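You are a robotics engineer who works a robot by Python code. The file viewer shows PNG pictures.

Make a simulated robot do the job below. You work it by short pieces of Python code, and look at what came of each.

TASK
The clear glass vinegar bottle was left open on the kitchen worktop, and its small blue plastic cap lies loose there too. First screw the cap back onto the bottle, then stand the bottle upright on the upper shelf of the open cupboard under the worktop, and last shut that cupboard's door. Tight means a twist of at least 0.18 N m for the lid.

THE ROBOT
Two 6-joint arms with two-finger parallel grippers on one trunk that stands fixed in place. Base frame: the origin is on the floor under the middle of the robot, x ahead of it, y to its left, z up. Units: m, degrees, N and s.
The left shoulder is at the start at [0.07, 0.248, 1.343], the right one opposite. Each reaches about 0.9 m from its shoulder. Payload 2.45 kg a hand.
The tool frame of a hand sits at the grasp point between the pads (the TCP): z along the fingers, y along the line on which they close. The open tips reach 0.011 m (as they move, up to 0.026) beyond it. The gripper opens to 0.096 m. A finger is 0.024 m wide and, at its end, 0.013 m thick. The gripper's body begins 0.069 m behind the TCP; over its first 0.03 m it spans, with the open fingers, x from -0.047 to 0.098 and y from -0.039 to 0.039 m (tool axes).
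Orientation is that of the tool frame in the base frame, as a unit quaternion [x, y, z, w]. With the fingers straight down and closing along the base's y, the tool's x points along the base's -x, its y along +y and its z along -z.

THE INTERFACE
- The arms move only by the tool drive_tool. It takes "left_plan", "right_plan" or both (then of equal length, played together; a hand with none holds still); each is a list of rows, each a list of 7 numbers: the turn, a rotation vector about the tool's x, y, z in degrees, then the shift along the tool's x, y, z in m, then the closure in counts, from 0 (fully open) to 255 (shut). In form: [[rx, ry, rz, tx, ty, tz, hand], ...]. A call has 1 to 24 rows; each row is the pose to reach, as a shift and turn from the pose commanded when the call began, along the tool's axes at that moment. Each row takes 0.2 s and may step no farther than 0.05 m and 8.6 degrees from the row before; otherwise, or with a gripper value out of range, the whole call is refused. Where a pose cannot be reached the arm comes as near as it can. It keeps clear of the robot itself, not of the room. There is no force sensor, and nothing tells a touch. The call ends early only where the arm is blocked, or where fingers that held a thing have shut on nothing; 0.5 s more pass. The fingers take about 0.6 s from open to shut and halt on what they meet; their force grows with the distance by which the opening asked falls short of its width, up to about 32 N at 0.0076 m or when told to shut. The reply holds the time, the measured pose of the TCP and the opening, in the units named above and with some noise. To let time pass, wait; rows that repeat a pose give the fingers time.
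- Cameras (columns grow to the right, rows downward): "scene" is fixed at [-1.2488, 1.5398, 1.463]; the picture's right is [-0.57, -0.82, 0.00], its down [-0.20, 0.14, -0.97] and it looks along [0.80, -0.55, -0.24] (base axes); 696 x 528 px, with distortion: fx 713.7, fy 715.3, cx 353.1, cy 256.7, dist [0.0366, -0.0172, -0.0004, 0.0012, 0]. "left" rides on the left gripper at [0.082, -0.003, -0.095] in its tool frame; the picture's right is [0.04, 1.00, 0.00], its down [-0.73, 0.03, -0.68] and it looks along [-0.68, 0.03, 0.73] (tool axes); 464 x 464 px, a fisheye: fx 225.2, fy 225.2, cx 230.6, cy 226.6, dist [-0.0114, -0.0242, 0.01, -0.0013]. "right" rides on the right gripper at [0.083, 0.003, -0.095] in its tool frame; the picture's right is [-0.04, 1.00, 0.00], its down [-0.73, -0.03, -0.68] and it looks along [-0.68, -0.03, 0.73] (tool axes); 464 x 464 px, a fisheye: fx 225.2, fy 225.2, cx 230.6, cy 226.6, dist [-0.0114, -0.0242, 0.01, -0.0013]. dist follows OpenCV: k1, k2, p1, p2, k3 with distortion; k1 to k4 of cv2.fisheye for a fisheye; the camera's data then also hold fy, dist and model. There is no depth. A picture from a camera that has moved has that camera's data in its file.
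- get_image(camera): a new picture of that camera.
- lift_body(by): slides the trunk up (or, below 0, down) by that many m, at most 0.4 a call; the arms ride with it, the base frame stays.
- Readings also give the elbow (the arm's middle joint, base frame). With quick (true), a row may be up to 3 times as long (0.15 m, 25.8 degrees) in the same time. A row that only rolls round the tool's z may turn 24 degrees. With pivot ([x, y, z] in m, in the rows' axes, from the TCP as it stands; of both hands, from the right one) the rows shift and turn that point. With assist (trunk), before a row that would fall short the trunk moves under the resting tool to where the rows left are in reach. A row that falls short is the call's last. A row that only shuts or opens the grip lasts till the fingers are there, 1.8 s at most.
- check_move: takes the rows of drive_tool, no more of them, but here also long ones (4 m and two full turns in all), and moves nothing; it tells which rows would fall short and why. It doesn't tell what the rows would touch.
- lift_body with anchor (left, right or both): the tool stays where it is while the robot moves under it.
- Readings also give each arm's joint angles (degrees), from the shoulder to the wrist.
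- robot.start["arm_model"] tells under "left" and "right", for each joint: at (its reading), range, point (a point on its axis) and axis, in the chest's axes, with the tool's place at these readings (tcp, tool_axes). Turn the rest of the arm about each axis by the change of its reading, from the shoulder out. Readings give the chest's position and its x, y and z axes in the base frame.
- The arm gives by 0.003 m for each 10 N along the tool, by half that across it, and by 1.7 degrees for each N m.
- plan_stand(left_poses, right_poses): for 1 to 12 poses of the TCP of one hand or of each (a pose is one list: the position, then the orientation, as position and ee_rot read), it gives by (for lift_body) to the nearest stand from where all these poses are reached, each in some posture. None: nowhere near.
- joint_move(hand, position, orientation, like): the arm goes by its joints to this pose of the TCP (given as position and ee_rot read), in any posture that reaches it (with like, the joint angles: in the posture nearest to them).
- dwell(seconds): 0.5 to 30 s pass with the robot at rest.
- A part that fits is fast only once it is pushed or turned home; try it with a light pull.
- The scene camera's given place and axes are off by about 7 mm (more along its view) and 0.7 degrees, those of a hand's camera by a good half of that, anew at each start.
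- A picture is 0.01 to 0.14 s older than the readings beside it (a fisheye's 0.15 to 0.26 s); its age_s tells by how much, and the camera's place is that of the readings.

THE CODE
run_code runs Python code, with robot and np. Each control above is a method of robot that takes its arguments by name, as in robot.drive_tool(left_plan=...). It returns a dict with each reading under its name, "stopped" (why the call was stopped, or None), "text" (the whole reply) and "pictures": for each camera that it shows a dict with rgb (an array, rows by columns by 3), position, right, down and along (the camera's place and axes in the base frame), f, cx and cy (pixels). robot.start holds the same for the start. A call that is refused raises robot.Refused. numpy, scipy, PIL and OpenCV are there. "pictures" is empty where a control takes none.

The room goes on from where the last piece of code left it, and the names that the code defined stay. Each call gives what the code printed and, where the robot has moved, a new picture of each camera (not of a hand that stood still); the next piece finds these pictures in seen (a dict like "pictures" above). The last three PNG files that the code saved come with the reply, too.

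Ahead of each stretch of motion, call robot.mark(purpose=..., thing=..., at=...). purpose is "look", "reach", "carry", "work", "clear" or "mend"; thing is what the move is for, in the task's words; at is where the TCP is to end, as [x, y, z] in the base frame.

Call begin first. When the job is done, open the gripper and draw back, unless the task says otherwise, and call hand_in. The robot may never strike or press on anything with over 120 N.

Request:
begin()

```text
The code runs in /workdir/runs/start0.
clock: 0.0
left_position: [0.432, 0.4822, 1.2528]
left_ee_rot: [0.0, 1.0, 0.0, -0.001]
left_grip_width: 0.0963
left_joint angles: [170.3, 52.6, 0.0, 111.3, -57.7, -68.0, 18.2]
left_elbow: [0.14, 0.5479, 1.5638]
right_position: [0.5641, -0.2474, 1.3241]
right_ee_rot: [-0.001, 1.0, -0.001, -0.001]
right_grip_width: 0.0957
right_joint angles: [152.0, 0.1, 0.0, 91.9, -0.1, -59.9, 0.0]
right_elbow: [0.2748, -0.251, 1.659]
trunk travel left (down, up): [-0.827, 0.013]
chest position: [0.0043, 0.0012, 1.3429]
chest axes: [[1.0, 0.0, -0.0032], [0.0, 1.0, -0.0014], [0.0032, 0.0014, 1.0]]
at 0 s; pictures: scene, right, left
```

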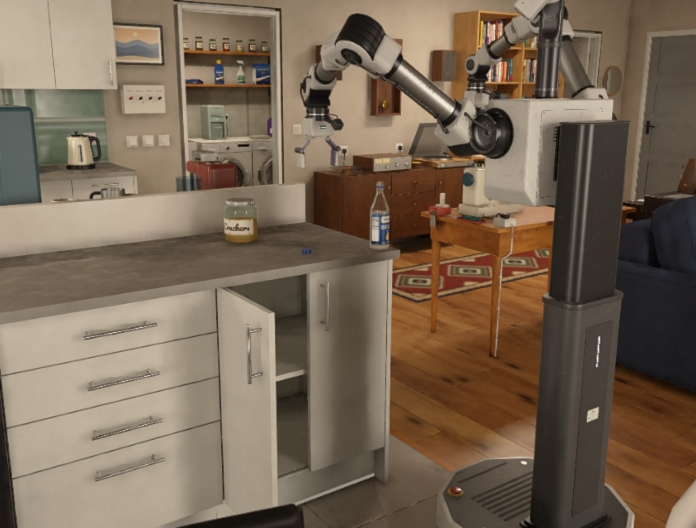

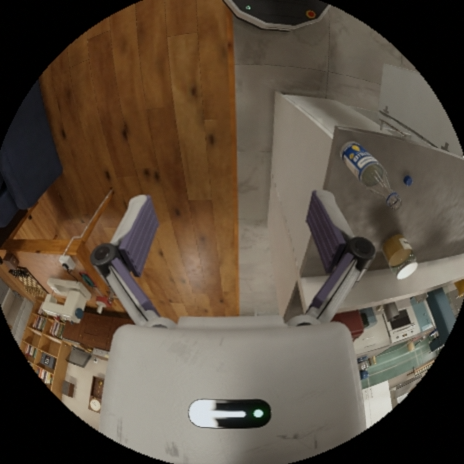

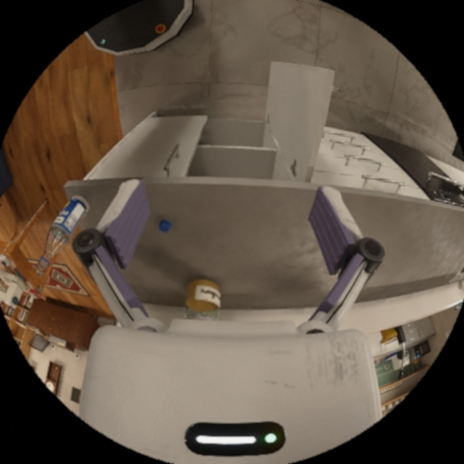

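```python
import cv2, json
from PIL import Image
S=robot.start
print(S.keys())
print(S['text'])
print(json.dumps(S['arm_model'],default=lambda o:o.tolist()))
for k,p in S['pictures'].items():
    print(k,{a:(b if a!='rgb' else b.shape) for a,b in p.items()})
def crop(p,box,s=4,name='c.png',grid=True):
    im=p['rgb'] if isinstance(p,dict) else p
    x0,y0,x1,y1=box
    c=cv2.resize(np.ascontiguousarray(im[y0:y1,x0:x1]),None,fx=s,fy=s,interpolation=cv2.INTER_CUBIC)
    if grid:
        st=10 if (x1-x0)<=130 else 20
        for x in range((x0//st+1)*st,x1,st):
            X=int((x-x0+0.5)*s); cv2.line(c,(X,0),(X,8),(255,255,0),1); cv2.putText(c,str(x),(X-12,20),0,0.38,(255,255,0),1)
        for y in range((y0//st+1)*st,y1,st):
            Y=int((y-y0+0.5)*s); cv2.line(c,(0,Y),(8,Y),(255,255,0),1); cv2.putText(c,str(y),(10,Y+4),0,0.38,(255,255,0),1)
    if name: Image.fromarray(c).save(name)
    return c
P0=S['pictures']
crop(P0['scene'],(200,160,420,330),5,'a.png')
crop(P0['right'],(310,100,464,290),6,'b.png')
crop(P0['left'],(20,50,350,320),3,'c.png')
```

```text
dict_keys(['stopped', 'text', 'clock', 'left_position', 'left_ee_rot', 'left_grip_width', 'left_joint angles', 'left_elbow', 'right_position', 'right_ee_rot', 'right_grip_width', 'right_joint angles', 'right_elbow', 'trunk travel left (down, up)', 'chest position', 'chest axes', 'pictures', 'arm_model'])
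clock: 0.0
left_position: [0.432, 0.4822, 1.2528]
left_ee_rot: [0.0, 1.0, 0.0, -0.001]
left_grip_width: 0.0963
left_joint angles: [170.3, 52.6, 0.0, 111.3, -57.7, -68.0, 18.2]
left_elbow: [0.14, 0.5479, 1.5638]
right_position: [0.5641, -0.2474, 1.3241]
right_ee_rot: [-0.001, 1.0, -0.001, -0.001]
right_grip_width: 0.0957
right_joint angles: [152.0, 0.1, 0.0, 91.9, -0.1, -59.9, 0.0]
right_elbow: [0.2748, -0.251, 1.659]
trunk travel left (down, up): [-0.827, 0.013]
chest position: [0.0043, 0.0012, 1.3429]
chest axes: [[1.0, 0.0, -0.0032], [0.0, 1.0, -0.0014], [0.0032, 0.0014, 1.0]]
{"left": {"at": [170.29, 52.61, 0.0, 111.32, -57.71, -67.96, 18.17], "range": [[-66.0, 170.0], [-23.0, 147.0], [0.0, 0.0], [2.0, 144.0], [-164.0, 164.0], [-115.0, 115.0], [-172.0, 172.0]], "point": [[0.0657, 0.1741, 0.0007], [0.0657, 0.2464, 0.0008], [0.0771, 0.3359, 0.0684], [0.1341, 0.5447, 0.2211], [0.2359, 0.5389, 0.1995], [0.4226, 0.4779, 0.1207], [0.4229, 0.478, 0.0657]], "axis": [[0.0, -1.0, -0.0014], [-0.9862, -0.0002, 0.1655], [0.0, 0.0, 0.0], [-0.1315, 0.6083, -0.7828], [-0.8822, 0.2884, 0.3722], [-0.312, -0.9501, -0.0034], [-0.0041, -0.0022, 1.0]], "slides": [false, false, false, false, false, false, false], "tcp": [0.4235, 0.4783, -0.0859], "tool_axes": [[-1.0, 0.0001, -0.0041], [0.0001, 1.0, 0.0022], [0.0041, 0.0022, -1.0]]}, "right": {"at": [151.98, 0.08, 0.0, 91.91, -0.06, -59.94, -0.01], "range": [[-66.0, 170.0], [-23.0, 147.0], [0.0, 0.0], [2.0, 144.0], [-164.0, 164.0], [-115.0, 115.0], [-172.0, 172.0]], "point": [[0.0658, -0.1778, 0.0002], [0.0658, -0.2501, 0.0001], [0.1184, -0.2504, 0.0998], [0.2687, -0.251, 0.3179], [0.3705, -0.2511, 0.2954], [0.5542, -0.2509, 0.1904], [0.5545, -0.2508, 0.1354]], "axis": [[0.0, -1.0, -0.0014], [0.8842, 0.0006, -0.4671], [0.0, 0.0, 0.0], [0.0007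, 1.0, 0.0026], [0.8681, 0.0007, -0.4963], [-0.0002, -1.0, -0.0018], [0.0053, 0.0018, -1.0]], "slides": [false, false, false, false, false, false, false], "tcp": [0.5553, -0.2505, -0.0162], "tool_axes": [[-1.0, 0.0, -0.0053], [0.0, 1.0, 0.0018], [0.0053, 0.0018, -1.0]]}}
scene {'position': array([-1.2488,  1.5398,  1.463 ]), 'right': array([-0.569 , -0.8223,  0.    ]), 'down': array([-0.1974,  0.1366, -0.9708]), 'along': array([ 0.7983, -0.5524, -0.24  ]), 'f': 713.7, 'cx': 353.1, 'cy': 256.7, 'fy': 715.3, 'dist': array([ 0.0366, -0.0172, -0.0004,  0.0012,  0.    ]), 'model': 'radial', 'age_s': 0.035, 'rgb': (528, 696, 3)}
right {'position': array([ 0.4817, -0.2442,  1.4192]), 'right': array([3.870e-02, 9.993e-01, 1.000e-04]), 'down': array([ 0.7343, -0.0285,  0.6783]), 'along': array([ 0.6777, -0.0262, -0.7348]), 'f': 225.2, 'cx': 230.6, 'cy': 226.6, 'fy': 225.2, 'dist': array([-0.0114, -0.0242,  0.01  , -0.0013]), 'model': 'fisheye', 'age_s': 0.217, 'rgb': (464, 464, 3)}
left {'position': array([0.3477, 0.4784, 1.3479]), 'right': array([-0.0417,  0.9991, -0.0015]), 'down': array([0.7357, 0.0317, 0.6766]), 'along': array([ 0.676 ,  0.0271, -0.7364]), 'f': 225.2, 'cx': 230.6, 'cy': 226.6, 'fy': 225.2, 'dist': array([-0.0114, -0.0242,  0.01  , -0.0013]), 'model': 'fisheye', 'age_s': 0.166, 'rgb': (464, 464, 3)}
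at 0 s; pictures: a.png, b.png, c.png
```

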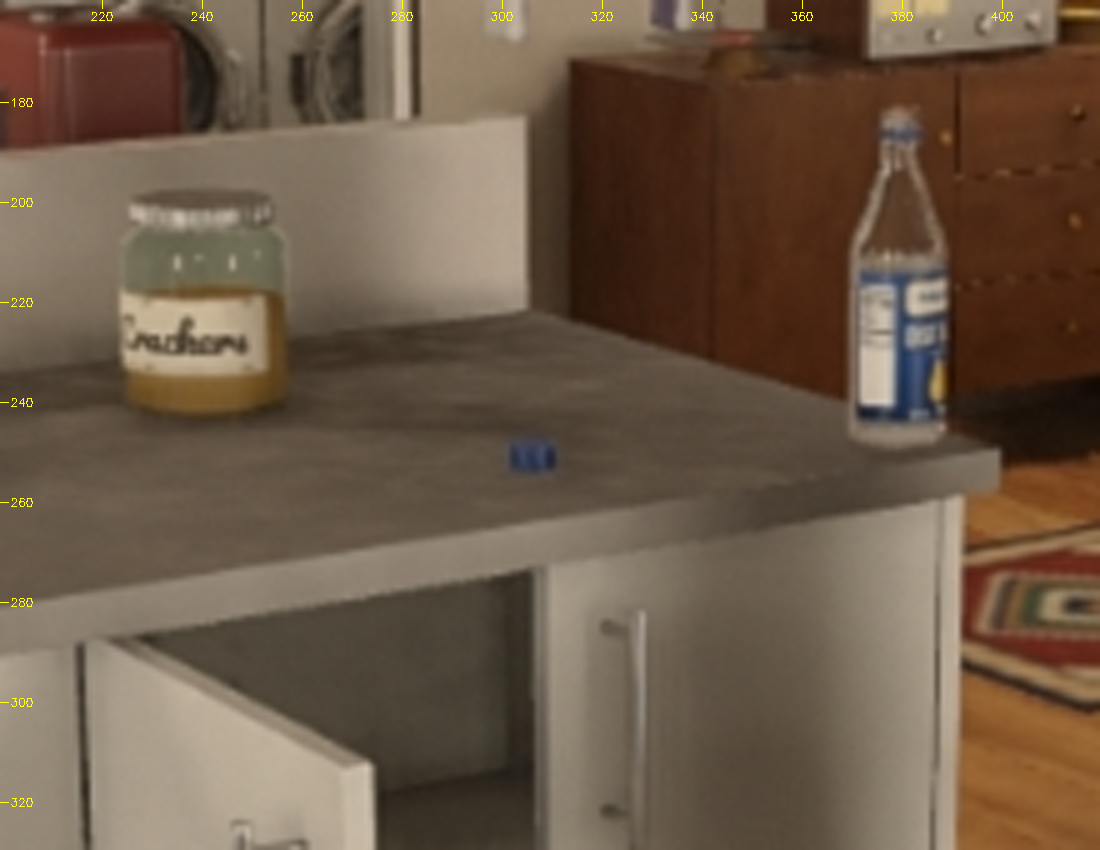

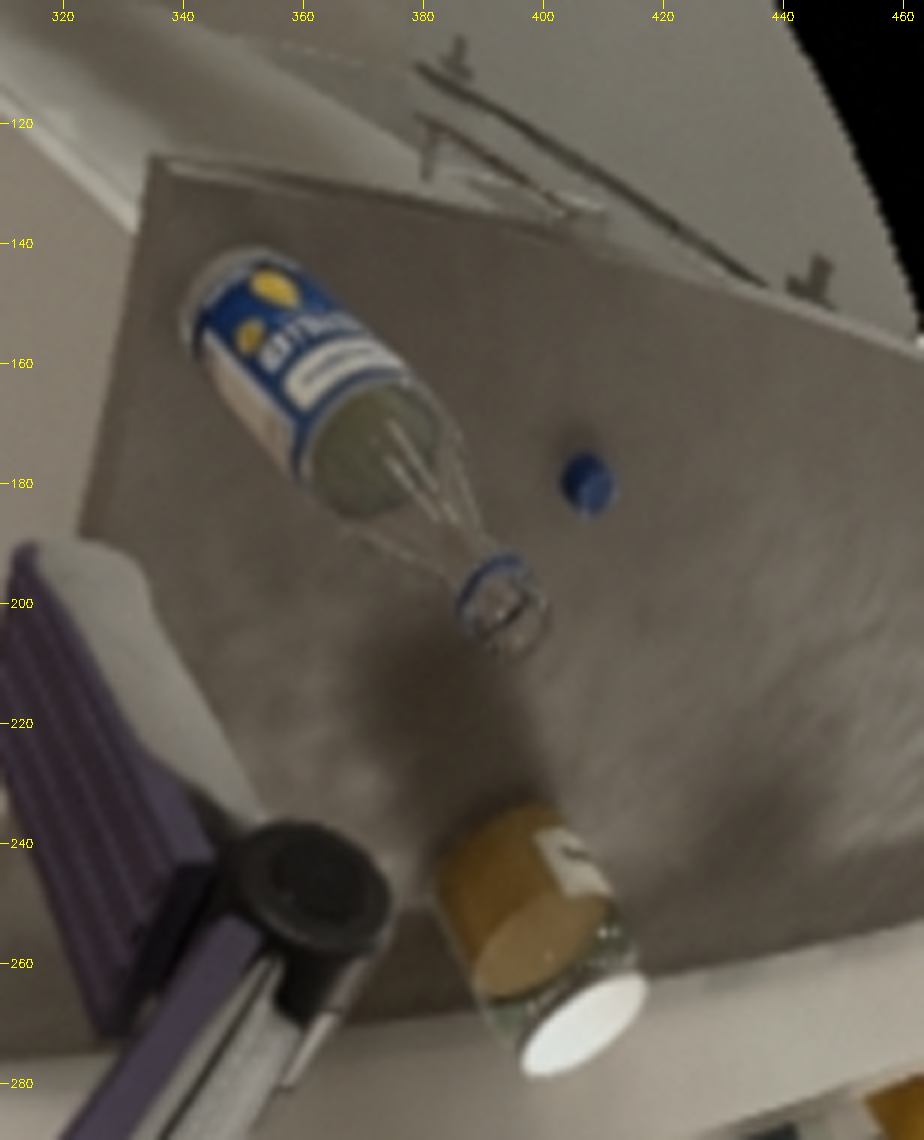

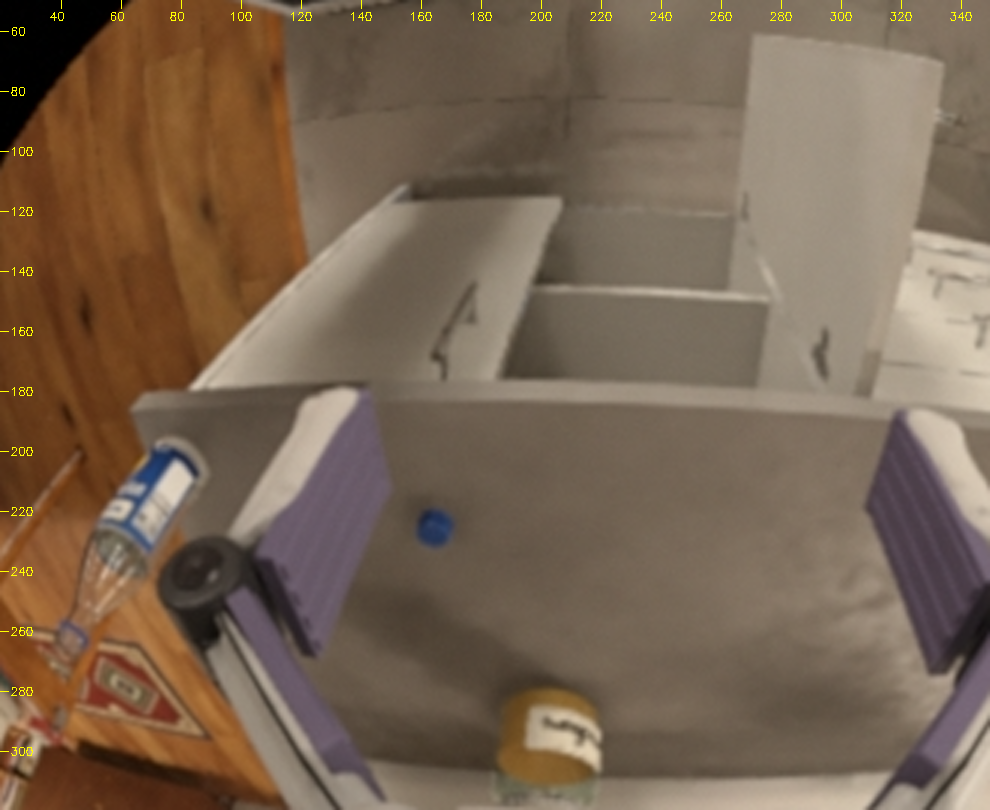

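```python
from scipy.spatial.transform import Rotation as Rot, Slerp
from scipy.optimize import least_squares
np.set_printoptions(precision=4,suppress=True,linewidth=160)
def Kof(p): return np.array([[p['f'],0,p['cx']],[0,p['fy'],p['cy']],[0,0,1.]])
def Rof(p): return np.array([p['right'],p['down'],p['along']]).T
def ray(p,u,v):
    pt=np.array([[[u,v]]],float)
    if p['model']=='fisheye':
        xd=(u-p['cx'])/p['f']; yd=(v-p['cy'])/p['fy']; td=np.hypot(xd,yd); t=td; k=p['dist']
        for i in range(30):
            f=t*(1+k[0]*t**2+k[1]*t**4+k[2]*t**6+k[3]*t**8)-td
            t-=f/(1+3*k[0]*t**2+5*k[1]*t**4+7*k[2]*t**6+9*k[3]*t**8)
        d=np.array([np.sin(t)*xd/max(td,1e-9),np.sin(t)*yd/max(td,1e-9),np.cos(t)])
    else:
        n=cv2.undistortPoints(pt,Kof(p),p['dist'])[0,0]; d=np.array([n[0],n[1],1.])
    d=Rof(p)@d
    return np.array(p['position']),d/np.linalg.norm(d)
def proj(p,X):
    X=np.atleast_2d(np.array(X,float)); c=(X-p['position'])@Rof(p)
    if p['model']=='fisheye':
        r=np.hypot(c[:,0],c[:,1]); t=np.arctan2(r,c[:,2]); k=p['dist']
        td=t*(1+k[0]*t**2+k[1]*t**4+k[2]*t**6+k[3]*t**8)
        o=np.stack([p['cx']+p['f']*td*c[:,0]/np.maximum(r,1e-9),p['cy']+p['fy']*td*c[:,1]/np.maximum(r,1e-9)],1)
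    else:
        o=cv2.projectPoints(c,np.zeros(3),np.zeros(3),Kof(p),p['dist'])[0][:,0]
    return o if len(o)>1 else o[0]
def tri(obs):
    A=np.zeros((3,3));b=np.zeros(3)
    for p,u,v in obs:
        o,d=ray(p,u,v); M=np.eye(3)-np.outer(d,d); A+=M; b+=M@o
    X=np.linalg.solve(A,b)
    return X,[np.round(proj(p,X)-[u,v],1).tolist() for p,u,v in obs]
def onplane(p,u,v,val,ax=2):
    o,d=ray(p,u,v); return o+d*(val-o[ax])/d[ax]
sc,ri,le=P0['scene'],P0['right'],P0['left']
print('cap',tri([(sc,306,250.7),(ri,407.5,180),(le,164.5,225.5)]), tri([(ri,407.5,180),(le,164.5,225.5)]))
print('ring',tri([(sc,379.7,186.3),(ri,392.5,198.5),(le,43.5,261.5)]),tri([(ri,392.5,198.5),(le,43.5,261.5)]))
print('corner top',tri([(sc,399.5,249.3),(ri,335,127),(le,64,186)]),tri([(ri,335,127),(le,64,186)]))
def avg(cam,n=6):
    ps=[robot.get_image(camera=cam)['pictures'][cam] for i in range(n)]
    p=dict(ps[-1]); p['rgb']=np.clip(np.mean([q['rgb'].astype(float) for q in ps],0)+0.5,0,255).astype(np.uint8)
    for k in ['position','right','down','along']: p[k]=np.mean([q[k] for q in ps],0)
    return p
sc0=avg('scene'); ri0=avg('right'); le0=avg('left')
print(le0['position'],ri0['position'])
crop(sc0,(190,240,420,528),4,'a.png')
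crop(le0,(130,40,350,200),5,'b.png')
crop(sc0,(355,170,410,260),12,'c.png')
```

```text
cap (array([0.7667, 0.3248, 0.9046]), [[3.4, -0.5], [-0.7, -0.8], [4.4, 2.4]]) (array([0.7585, 0.316 , 0.9127]), [[-0.3, -1.8], [0.3, 2.1]])
ring (array([0.6926, 0.0686, 1.1173]), [[4.1, -2.4], [0.2, -1.6], [6.0, 1.3]]) (array([0.6856, 0.0573, 1.126 ]), [[-0.4, -2.1], [0.3, 1.7]])
corner top (array([0.6351, 0.0191, 0.8934]), [[5.0, -0.3], [1.8, 0.3], [3.8, 2.3]]) (array([0.6288, 0.0101, 0.8976]), [[-0.3, -1.8], [0.4, 1.5]])
[0.3477 0.4784 1.3479] [ 0.4817 -0.2442  1.4192]
at 0 s; pictures: a.png, b.png, c.png
```

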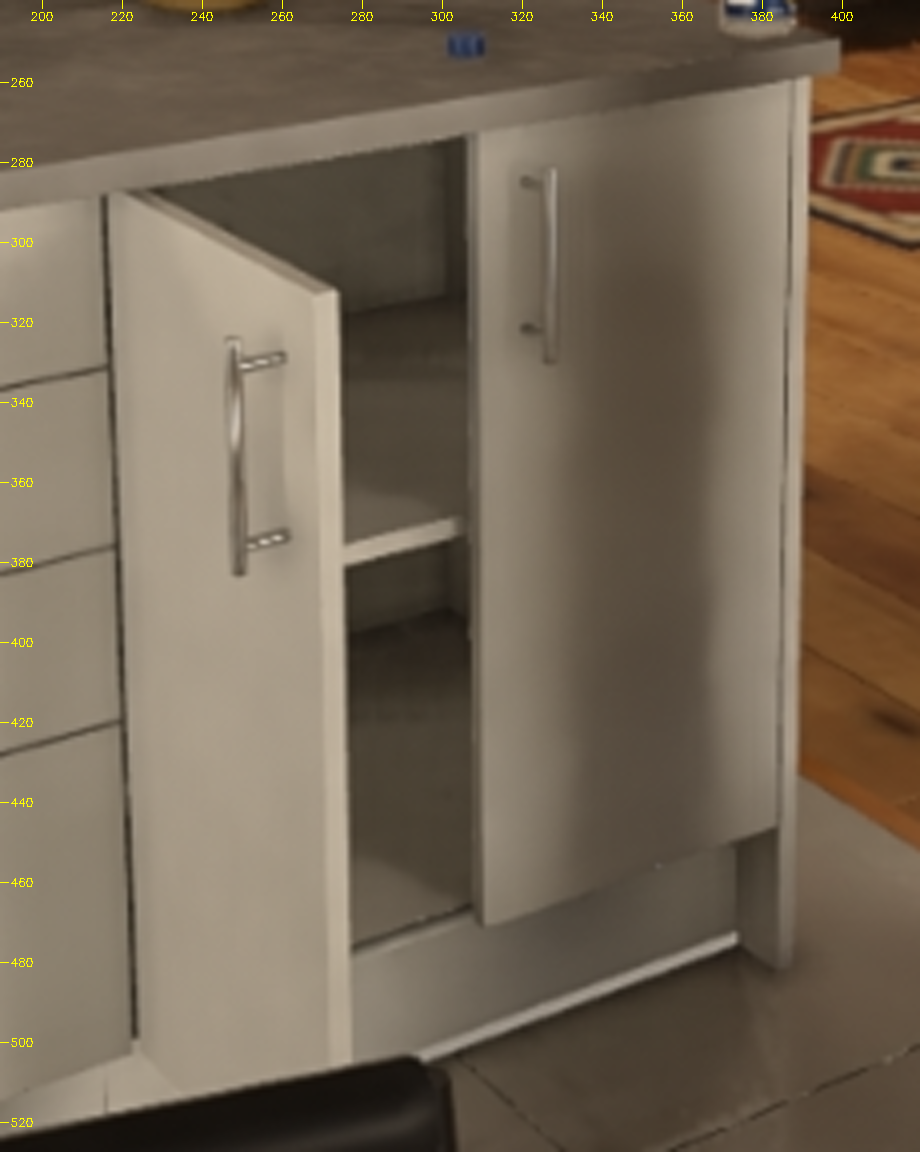

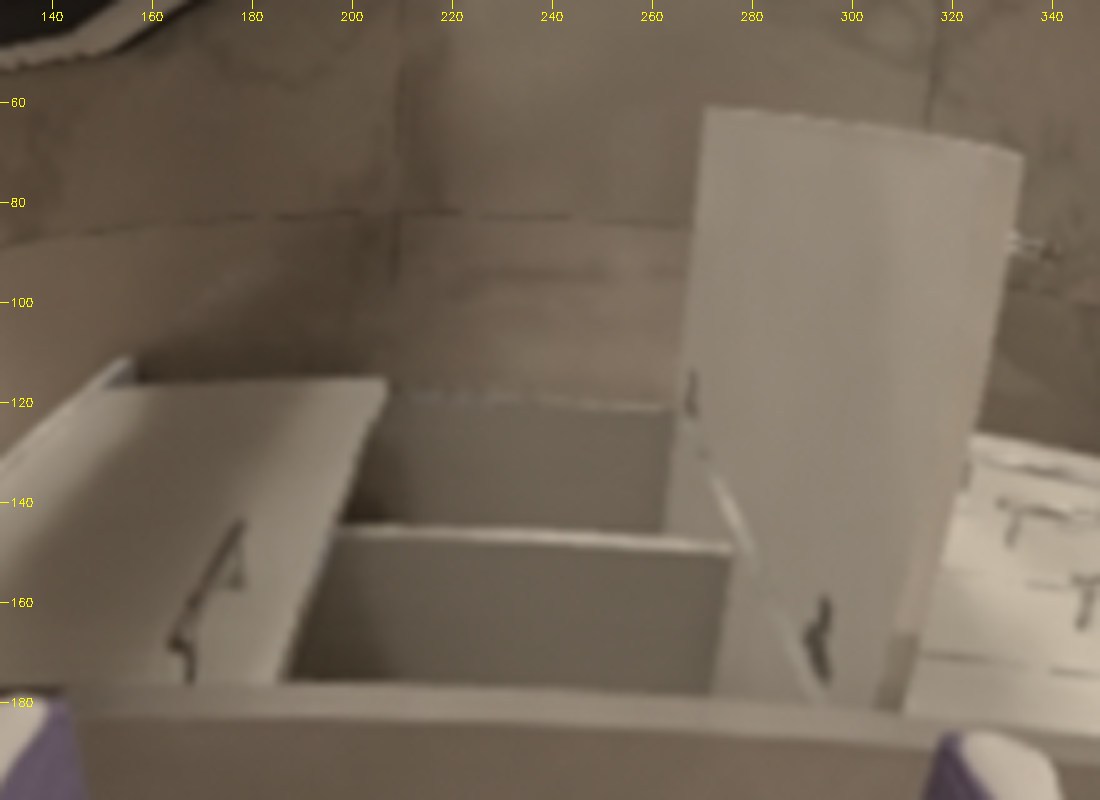

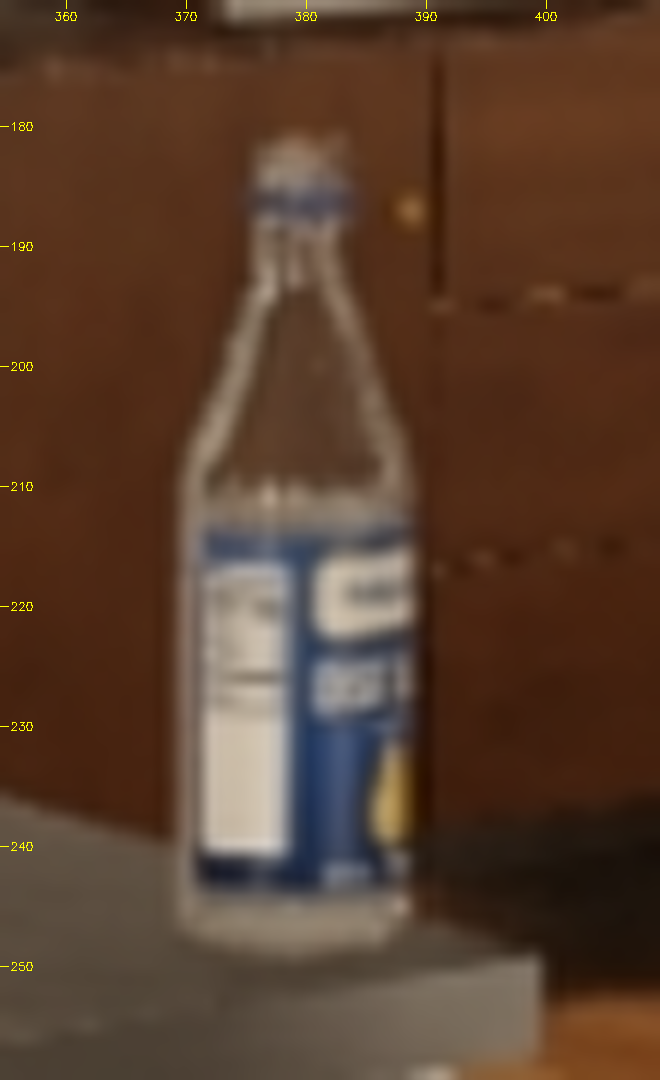

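```python
crop(ri0,(260,50,464,200),5,'a.png')
crop(le0,(20,170,120,290),9,'b.png')
crop(ri0,(330,130,430,230),10,'c.png')
```

```text
at 0 s; pictures: a.png, b.png, c.png
```

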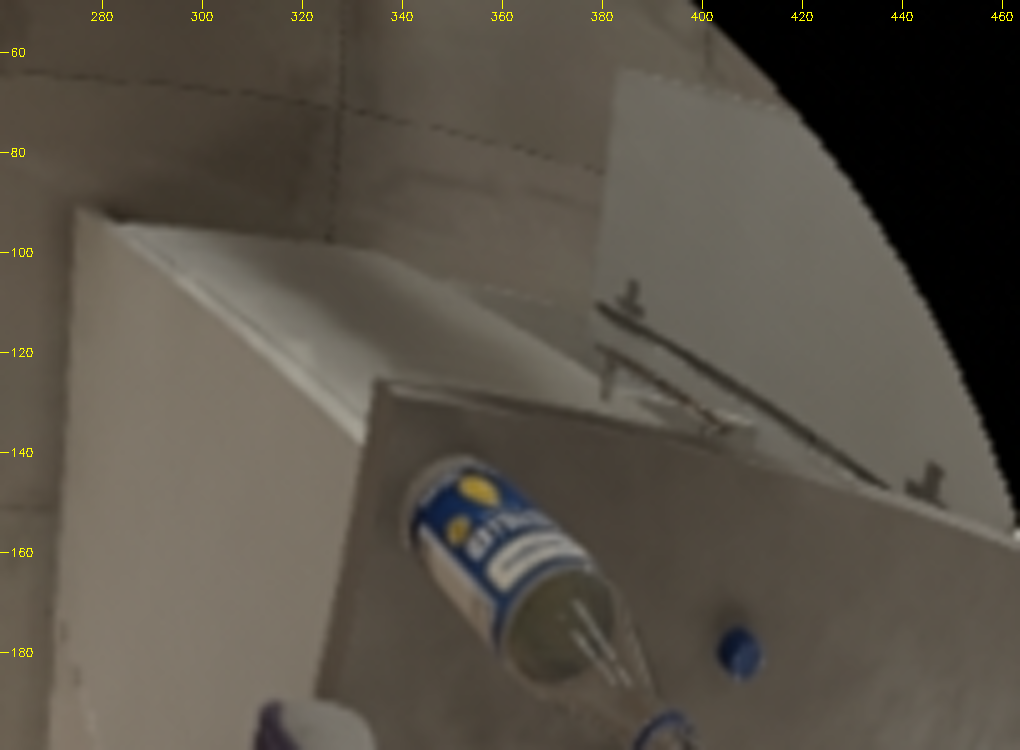

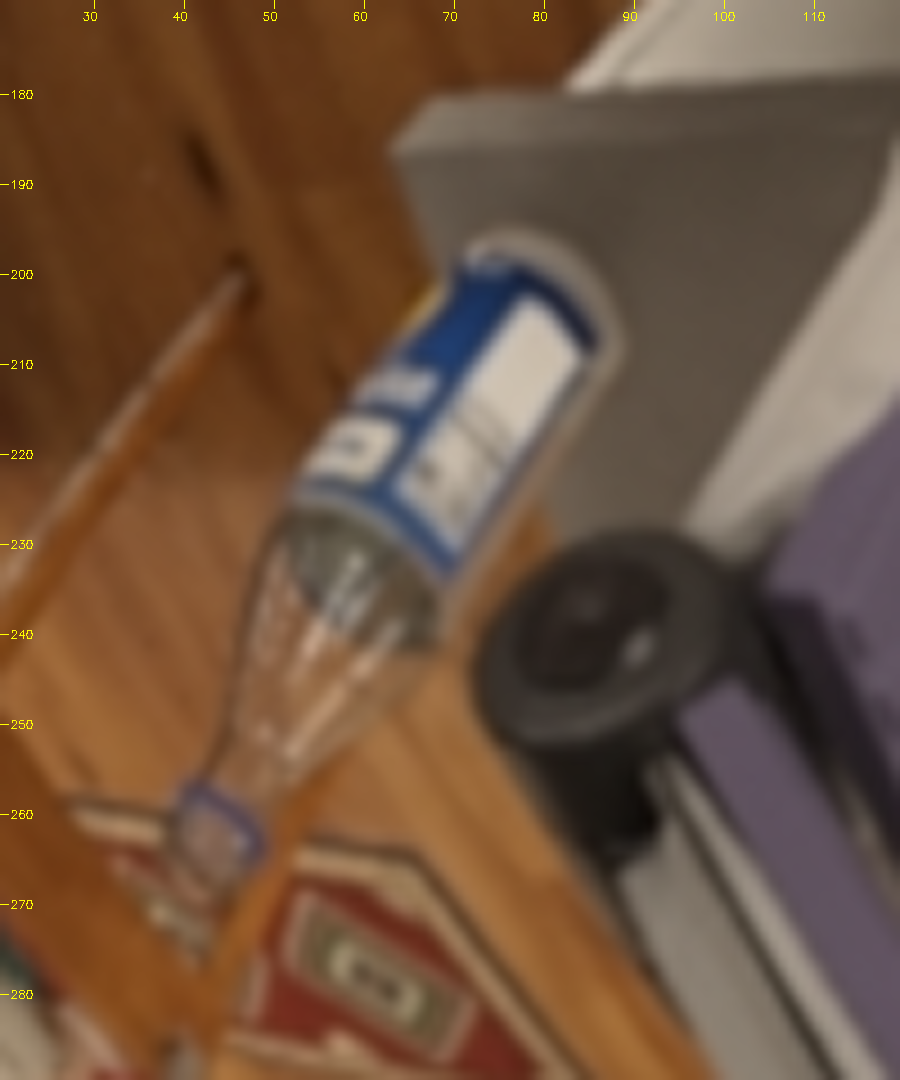

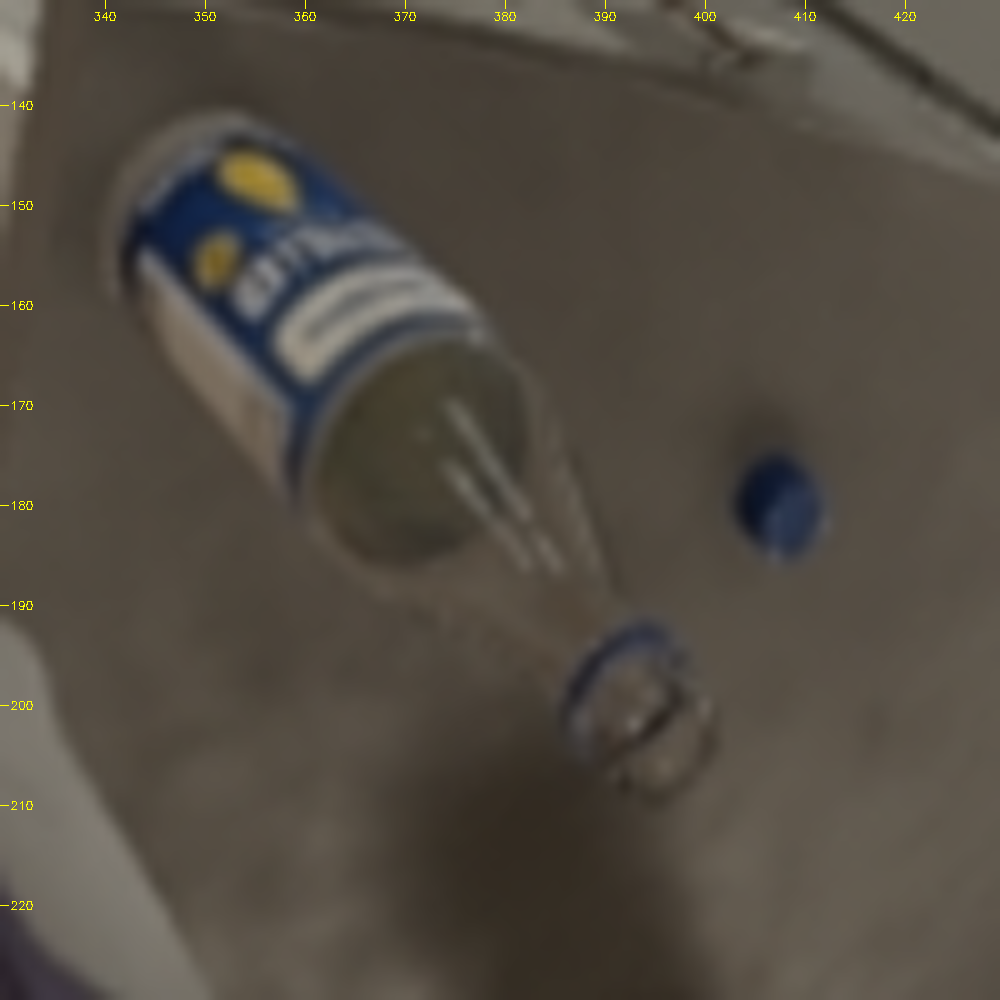

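```python
a=crop(sc0,(435,445,545,515),8,None); b=crop(le0,(80,0,190,70),8,None); c=crop(ri0,(225,0,335,40),8,None)
Image.fromarray(np.vstack([a,b,c])).save('a.png')
crop(sc0,(280,90,360,180),11,'b.png')
a=crop(le0,(60,160,400,350),3,None); b=crop(ri0,(60,160,400,350),3,None)
Image.fromarray(np.vstack([a,b])).save('c.png')
Lp=np.array(S['left_position'])
print(proj(sc0,[Lp+[0,0.048,-0.011],Lp+[0,-0.048,-0.011],Lp]))
```

```text
[[306.9636 163.2254]
 [336.2931 161.0173]
 [321.7826 158.1081]]
at 0 s; pictures: a.png, b.png, c.png
```

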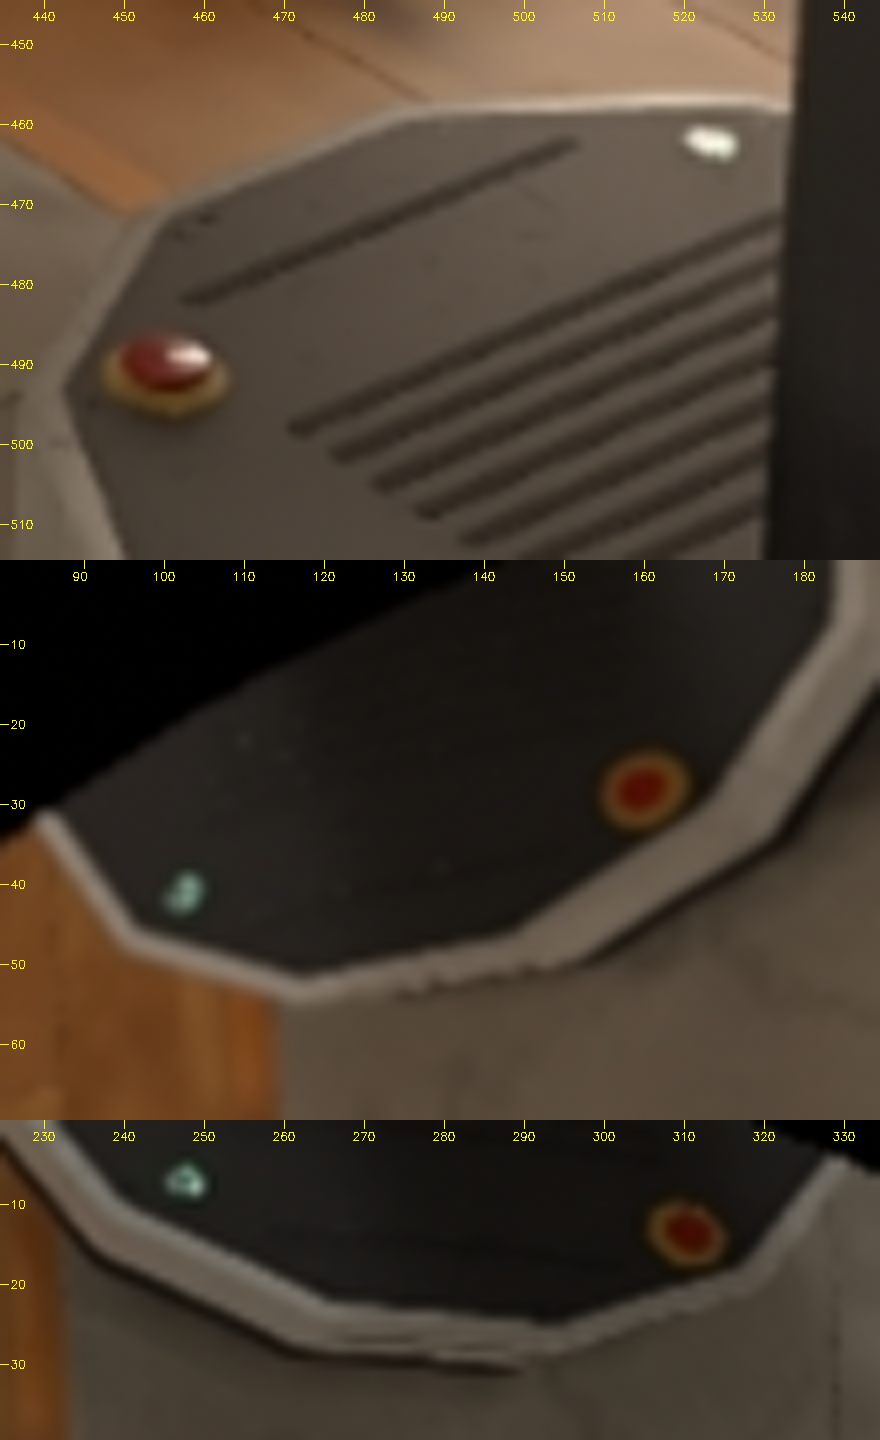

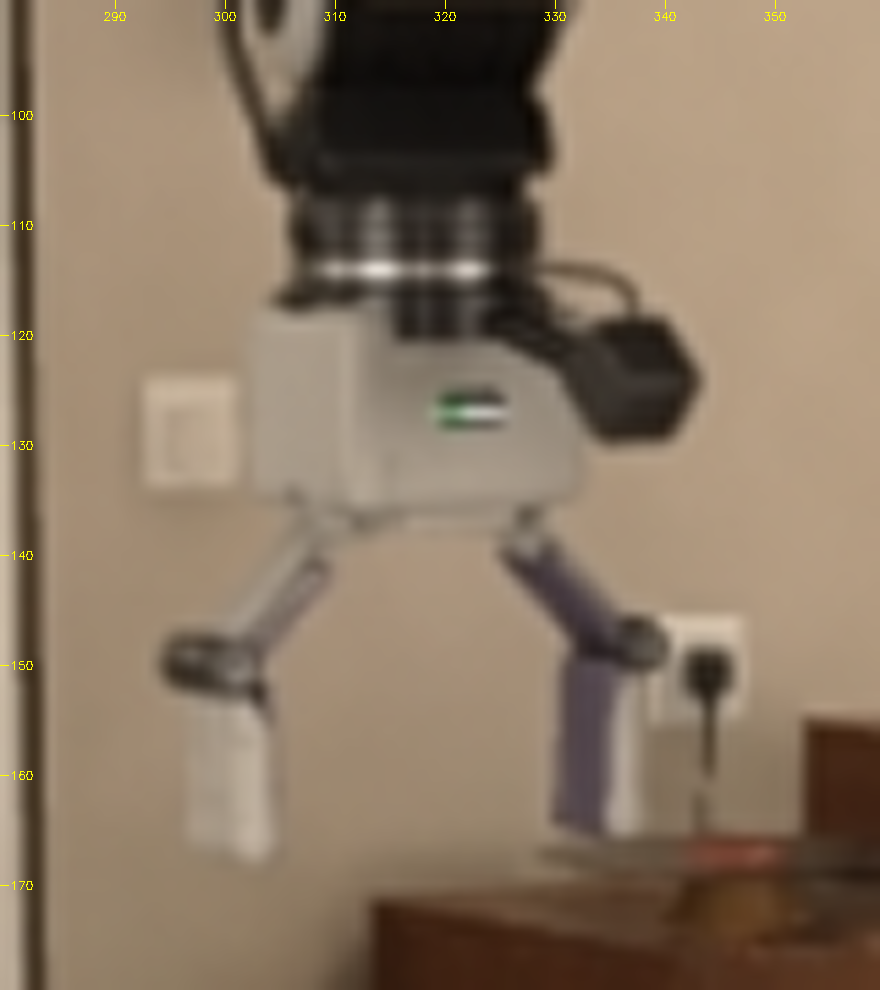

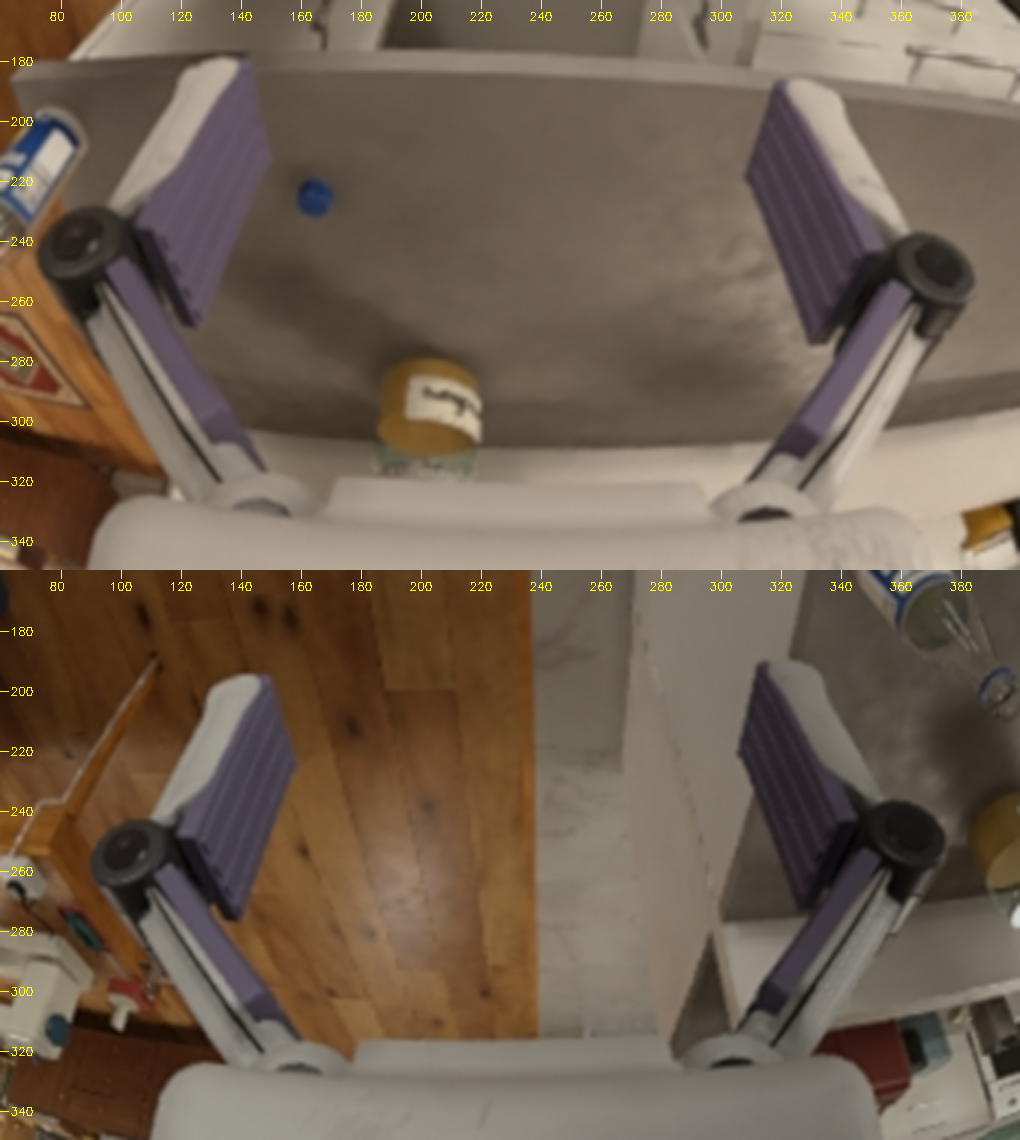

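```python
def two(p,b1,b2,s,name):
    Image.fromarray(np.hstack([crop(p,b1,s,None),crop(p,b2,s,None)])).save(name)
def bright(p,g=1.5):
    q=dict(p); q['rgb']=np.clip(255*(p['rgb']/255.)**(1/g),0,255).astype(np.uint8); return q
two(bright(le0),(68,170,160,282),(298,170,390,282),8,'a.png')
two(bright(ri0),(80,175,172,287),(294,175,386,287),8,'b.png')
a=crop(le0,(160,300,310,464),5,None); b=crop(ri0,(160,300,310,464),5,None)
Image.fromarray(np.hstack([a,b])).save('c.png')
```

```text
at 0 s; pictures: a.png, b.png, c.png
```

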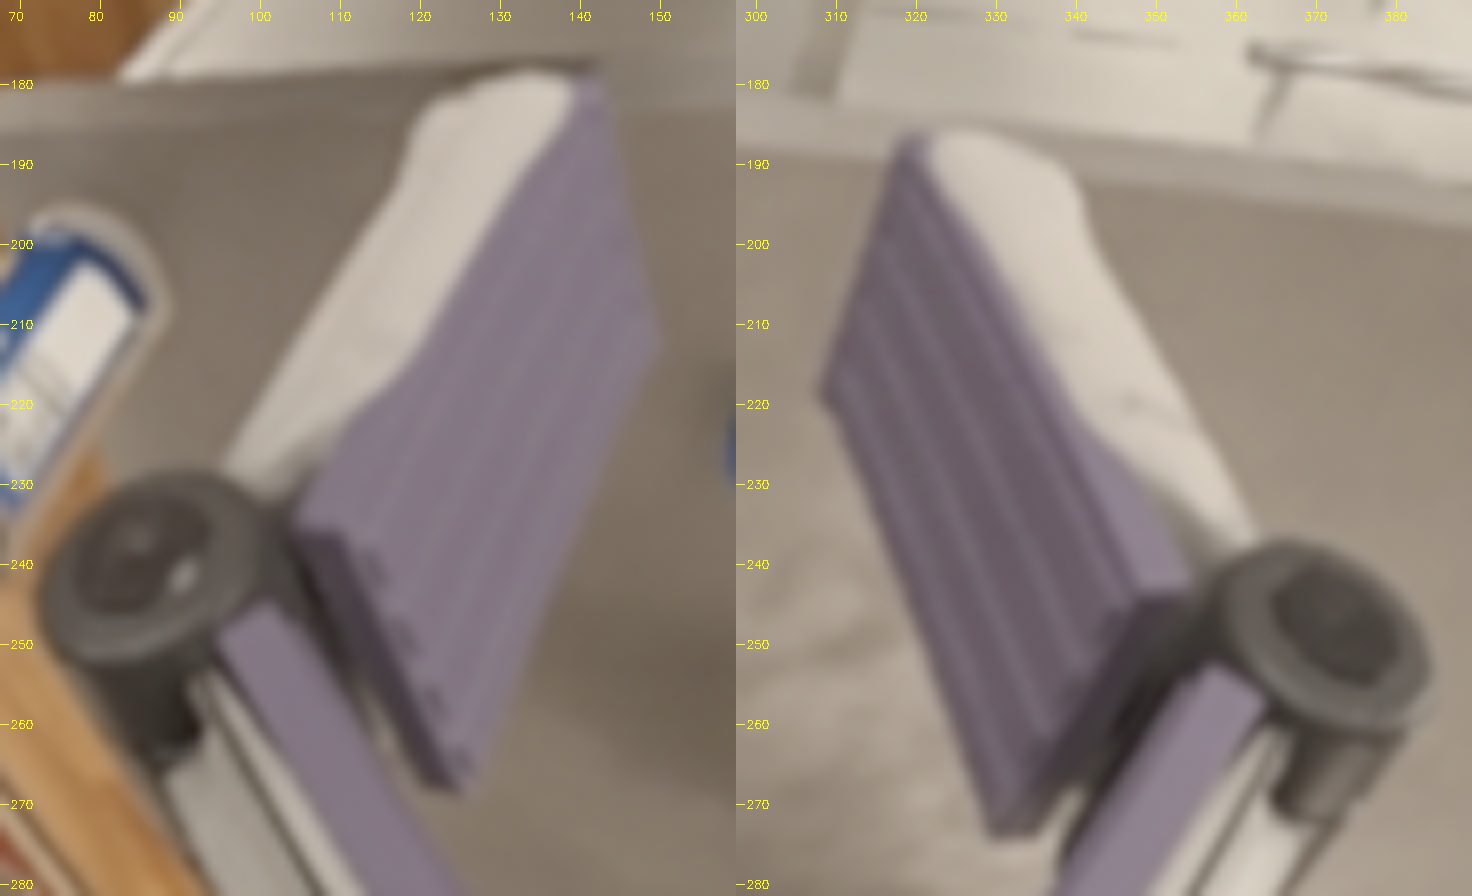

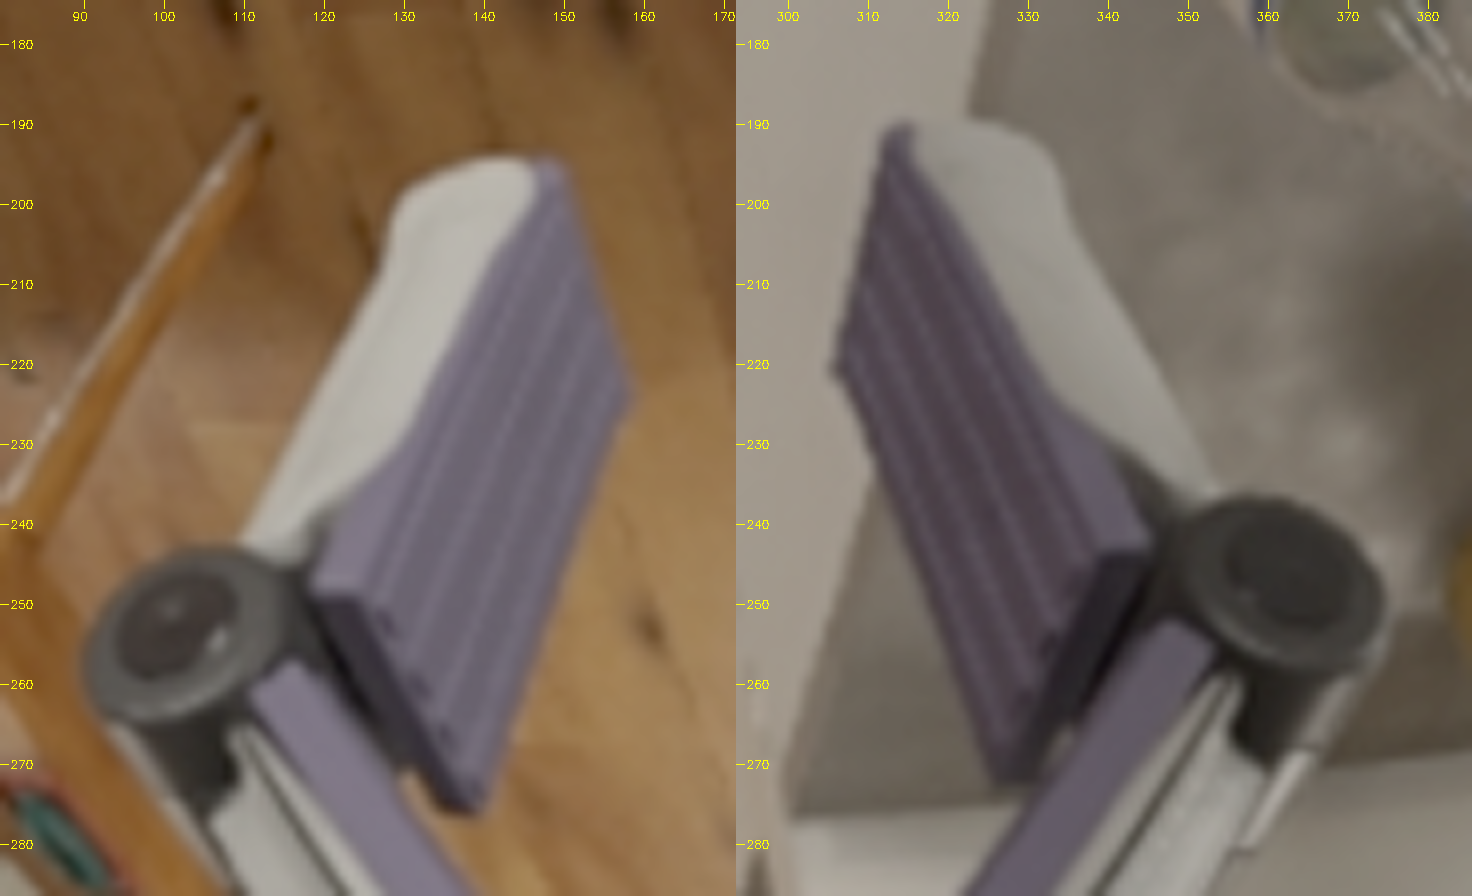

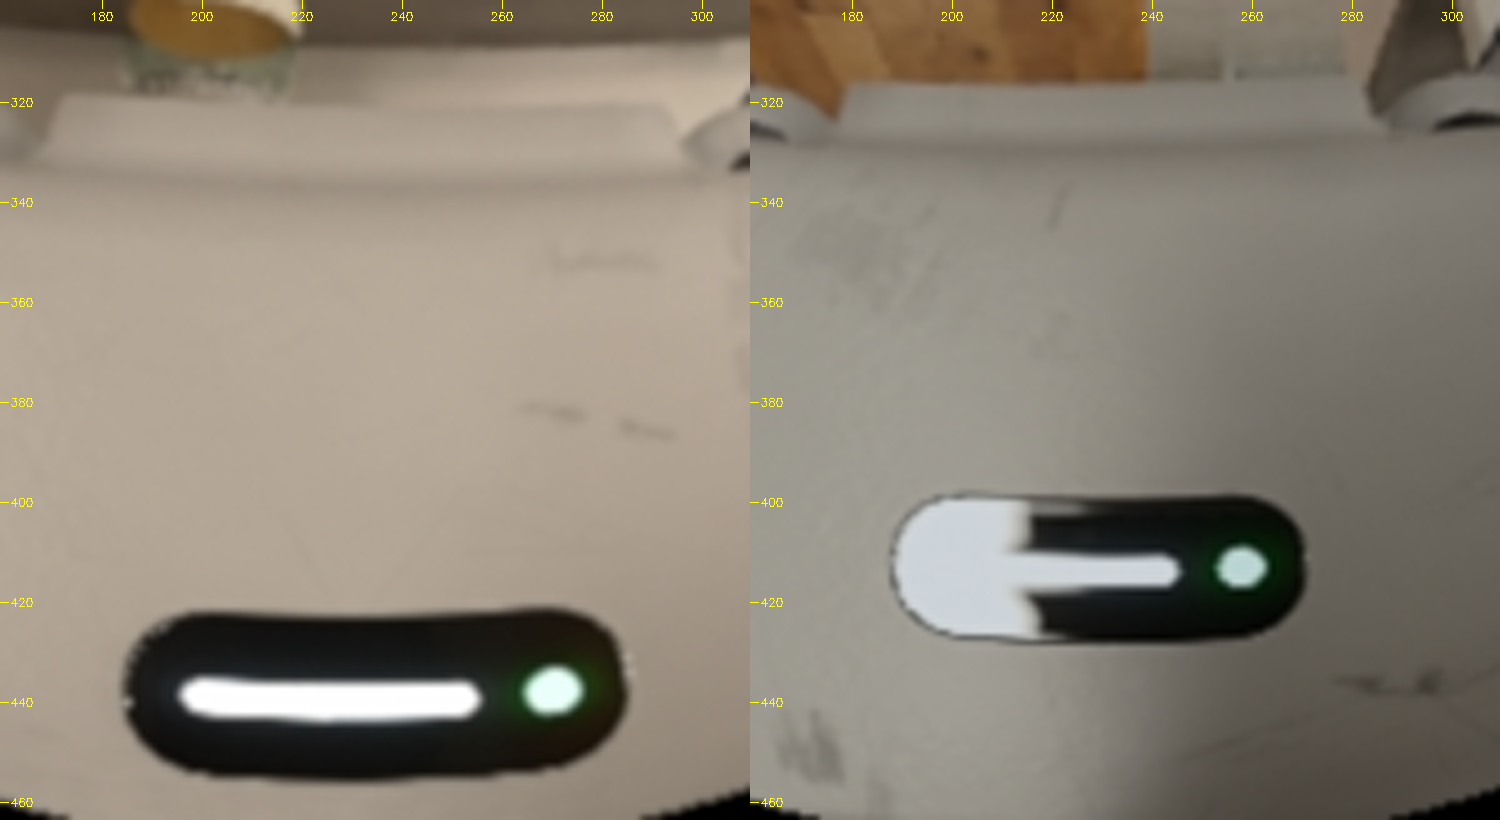

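```python
for i in range(4):
    r=robot.get_image(camera='left')
    print(r['text'].replace('\n',' | '))
    print({k:v for k,v in r['pictures']['left'].items() if k in('position','right','down','along')})
print(r.keys())
print([m for m in dir(robot) if not m.startswith('_')])
q=[0,1,0,0]
for pos in ([0.76,0.317,0.93],[0.75,0.317,0.93],[0.74,0.317,0.93],[0.688,0.06,1.15]):
    try: print(pos,robot.plan_stand(left_poses=[pos+q])['text'])
    except Exception as e: print(e)
```

```text
taken
{'position': array([0.3477, 0.4784, 1.3479]), 'right': array([-0.0417,  0.9991, -0.0015]), 'down': array([0.7357, 0.0317, 0.6766]), 'along': array([ 0.676 ,  0.0271, -0.7364])}
taken
{'position': array([0.3477, 0.4784, 1.3479]), 'right': array([-0.0417,  0.9991, -0.0015]), 'down': array([0.7357, 0.0317, 0.6766]), 'along': array([ 0.676 ,  0.0271, -0.7364])}
taken
{'position': array([0.3477, 0.4784, 1.3479]), 'right': array([-0.0417,  0.9991, -0.0015]), 'down': array([0.7357, 0.0317, 0.6766]), 'along': array([ 0.676 ,  0.0271, -0.7364])}
taken
{'position': array([0.3477, 0.4784, 1.3479]), 'right': array([-0.0417,  0.9991, -0.0015]), 'down': array([0.7357, 0.0317, 0.6766]), 'along': array([ 0.676 ,  0.0271, -0.7364])}
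dict_keys(['stopped', 'text', 'taken', 'pictures'])
['Refused', 'start']
[0.76, 0.317, 0.93] by: None
[0.75, 0.317, 0.93] by: None
[0.74, 0.317, 0.93] by: None
[0.688, 0.06, 1.15] by: 0.0
at 0 s; pictures: scene
```

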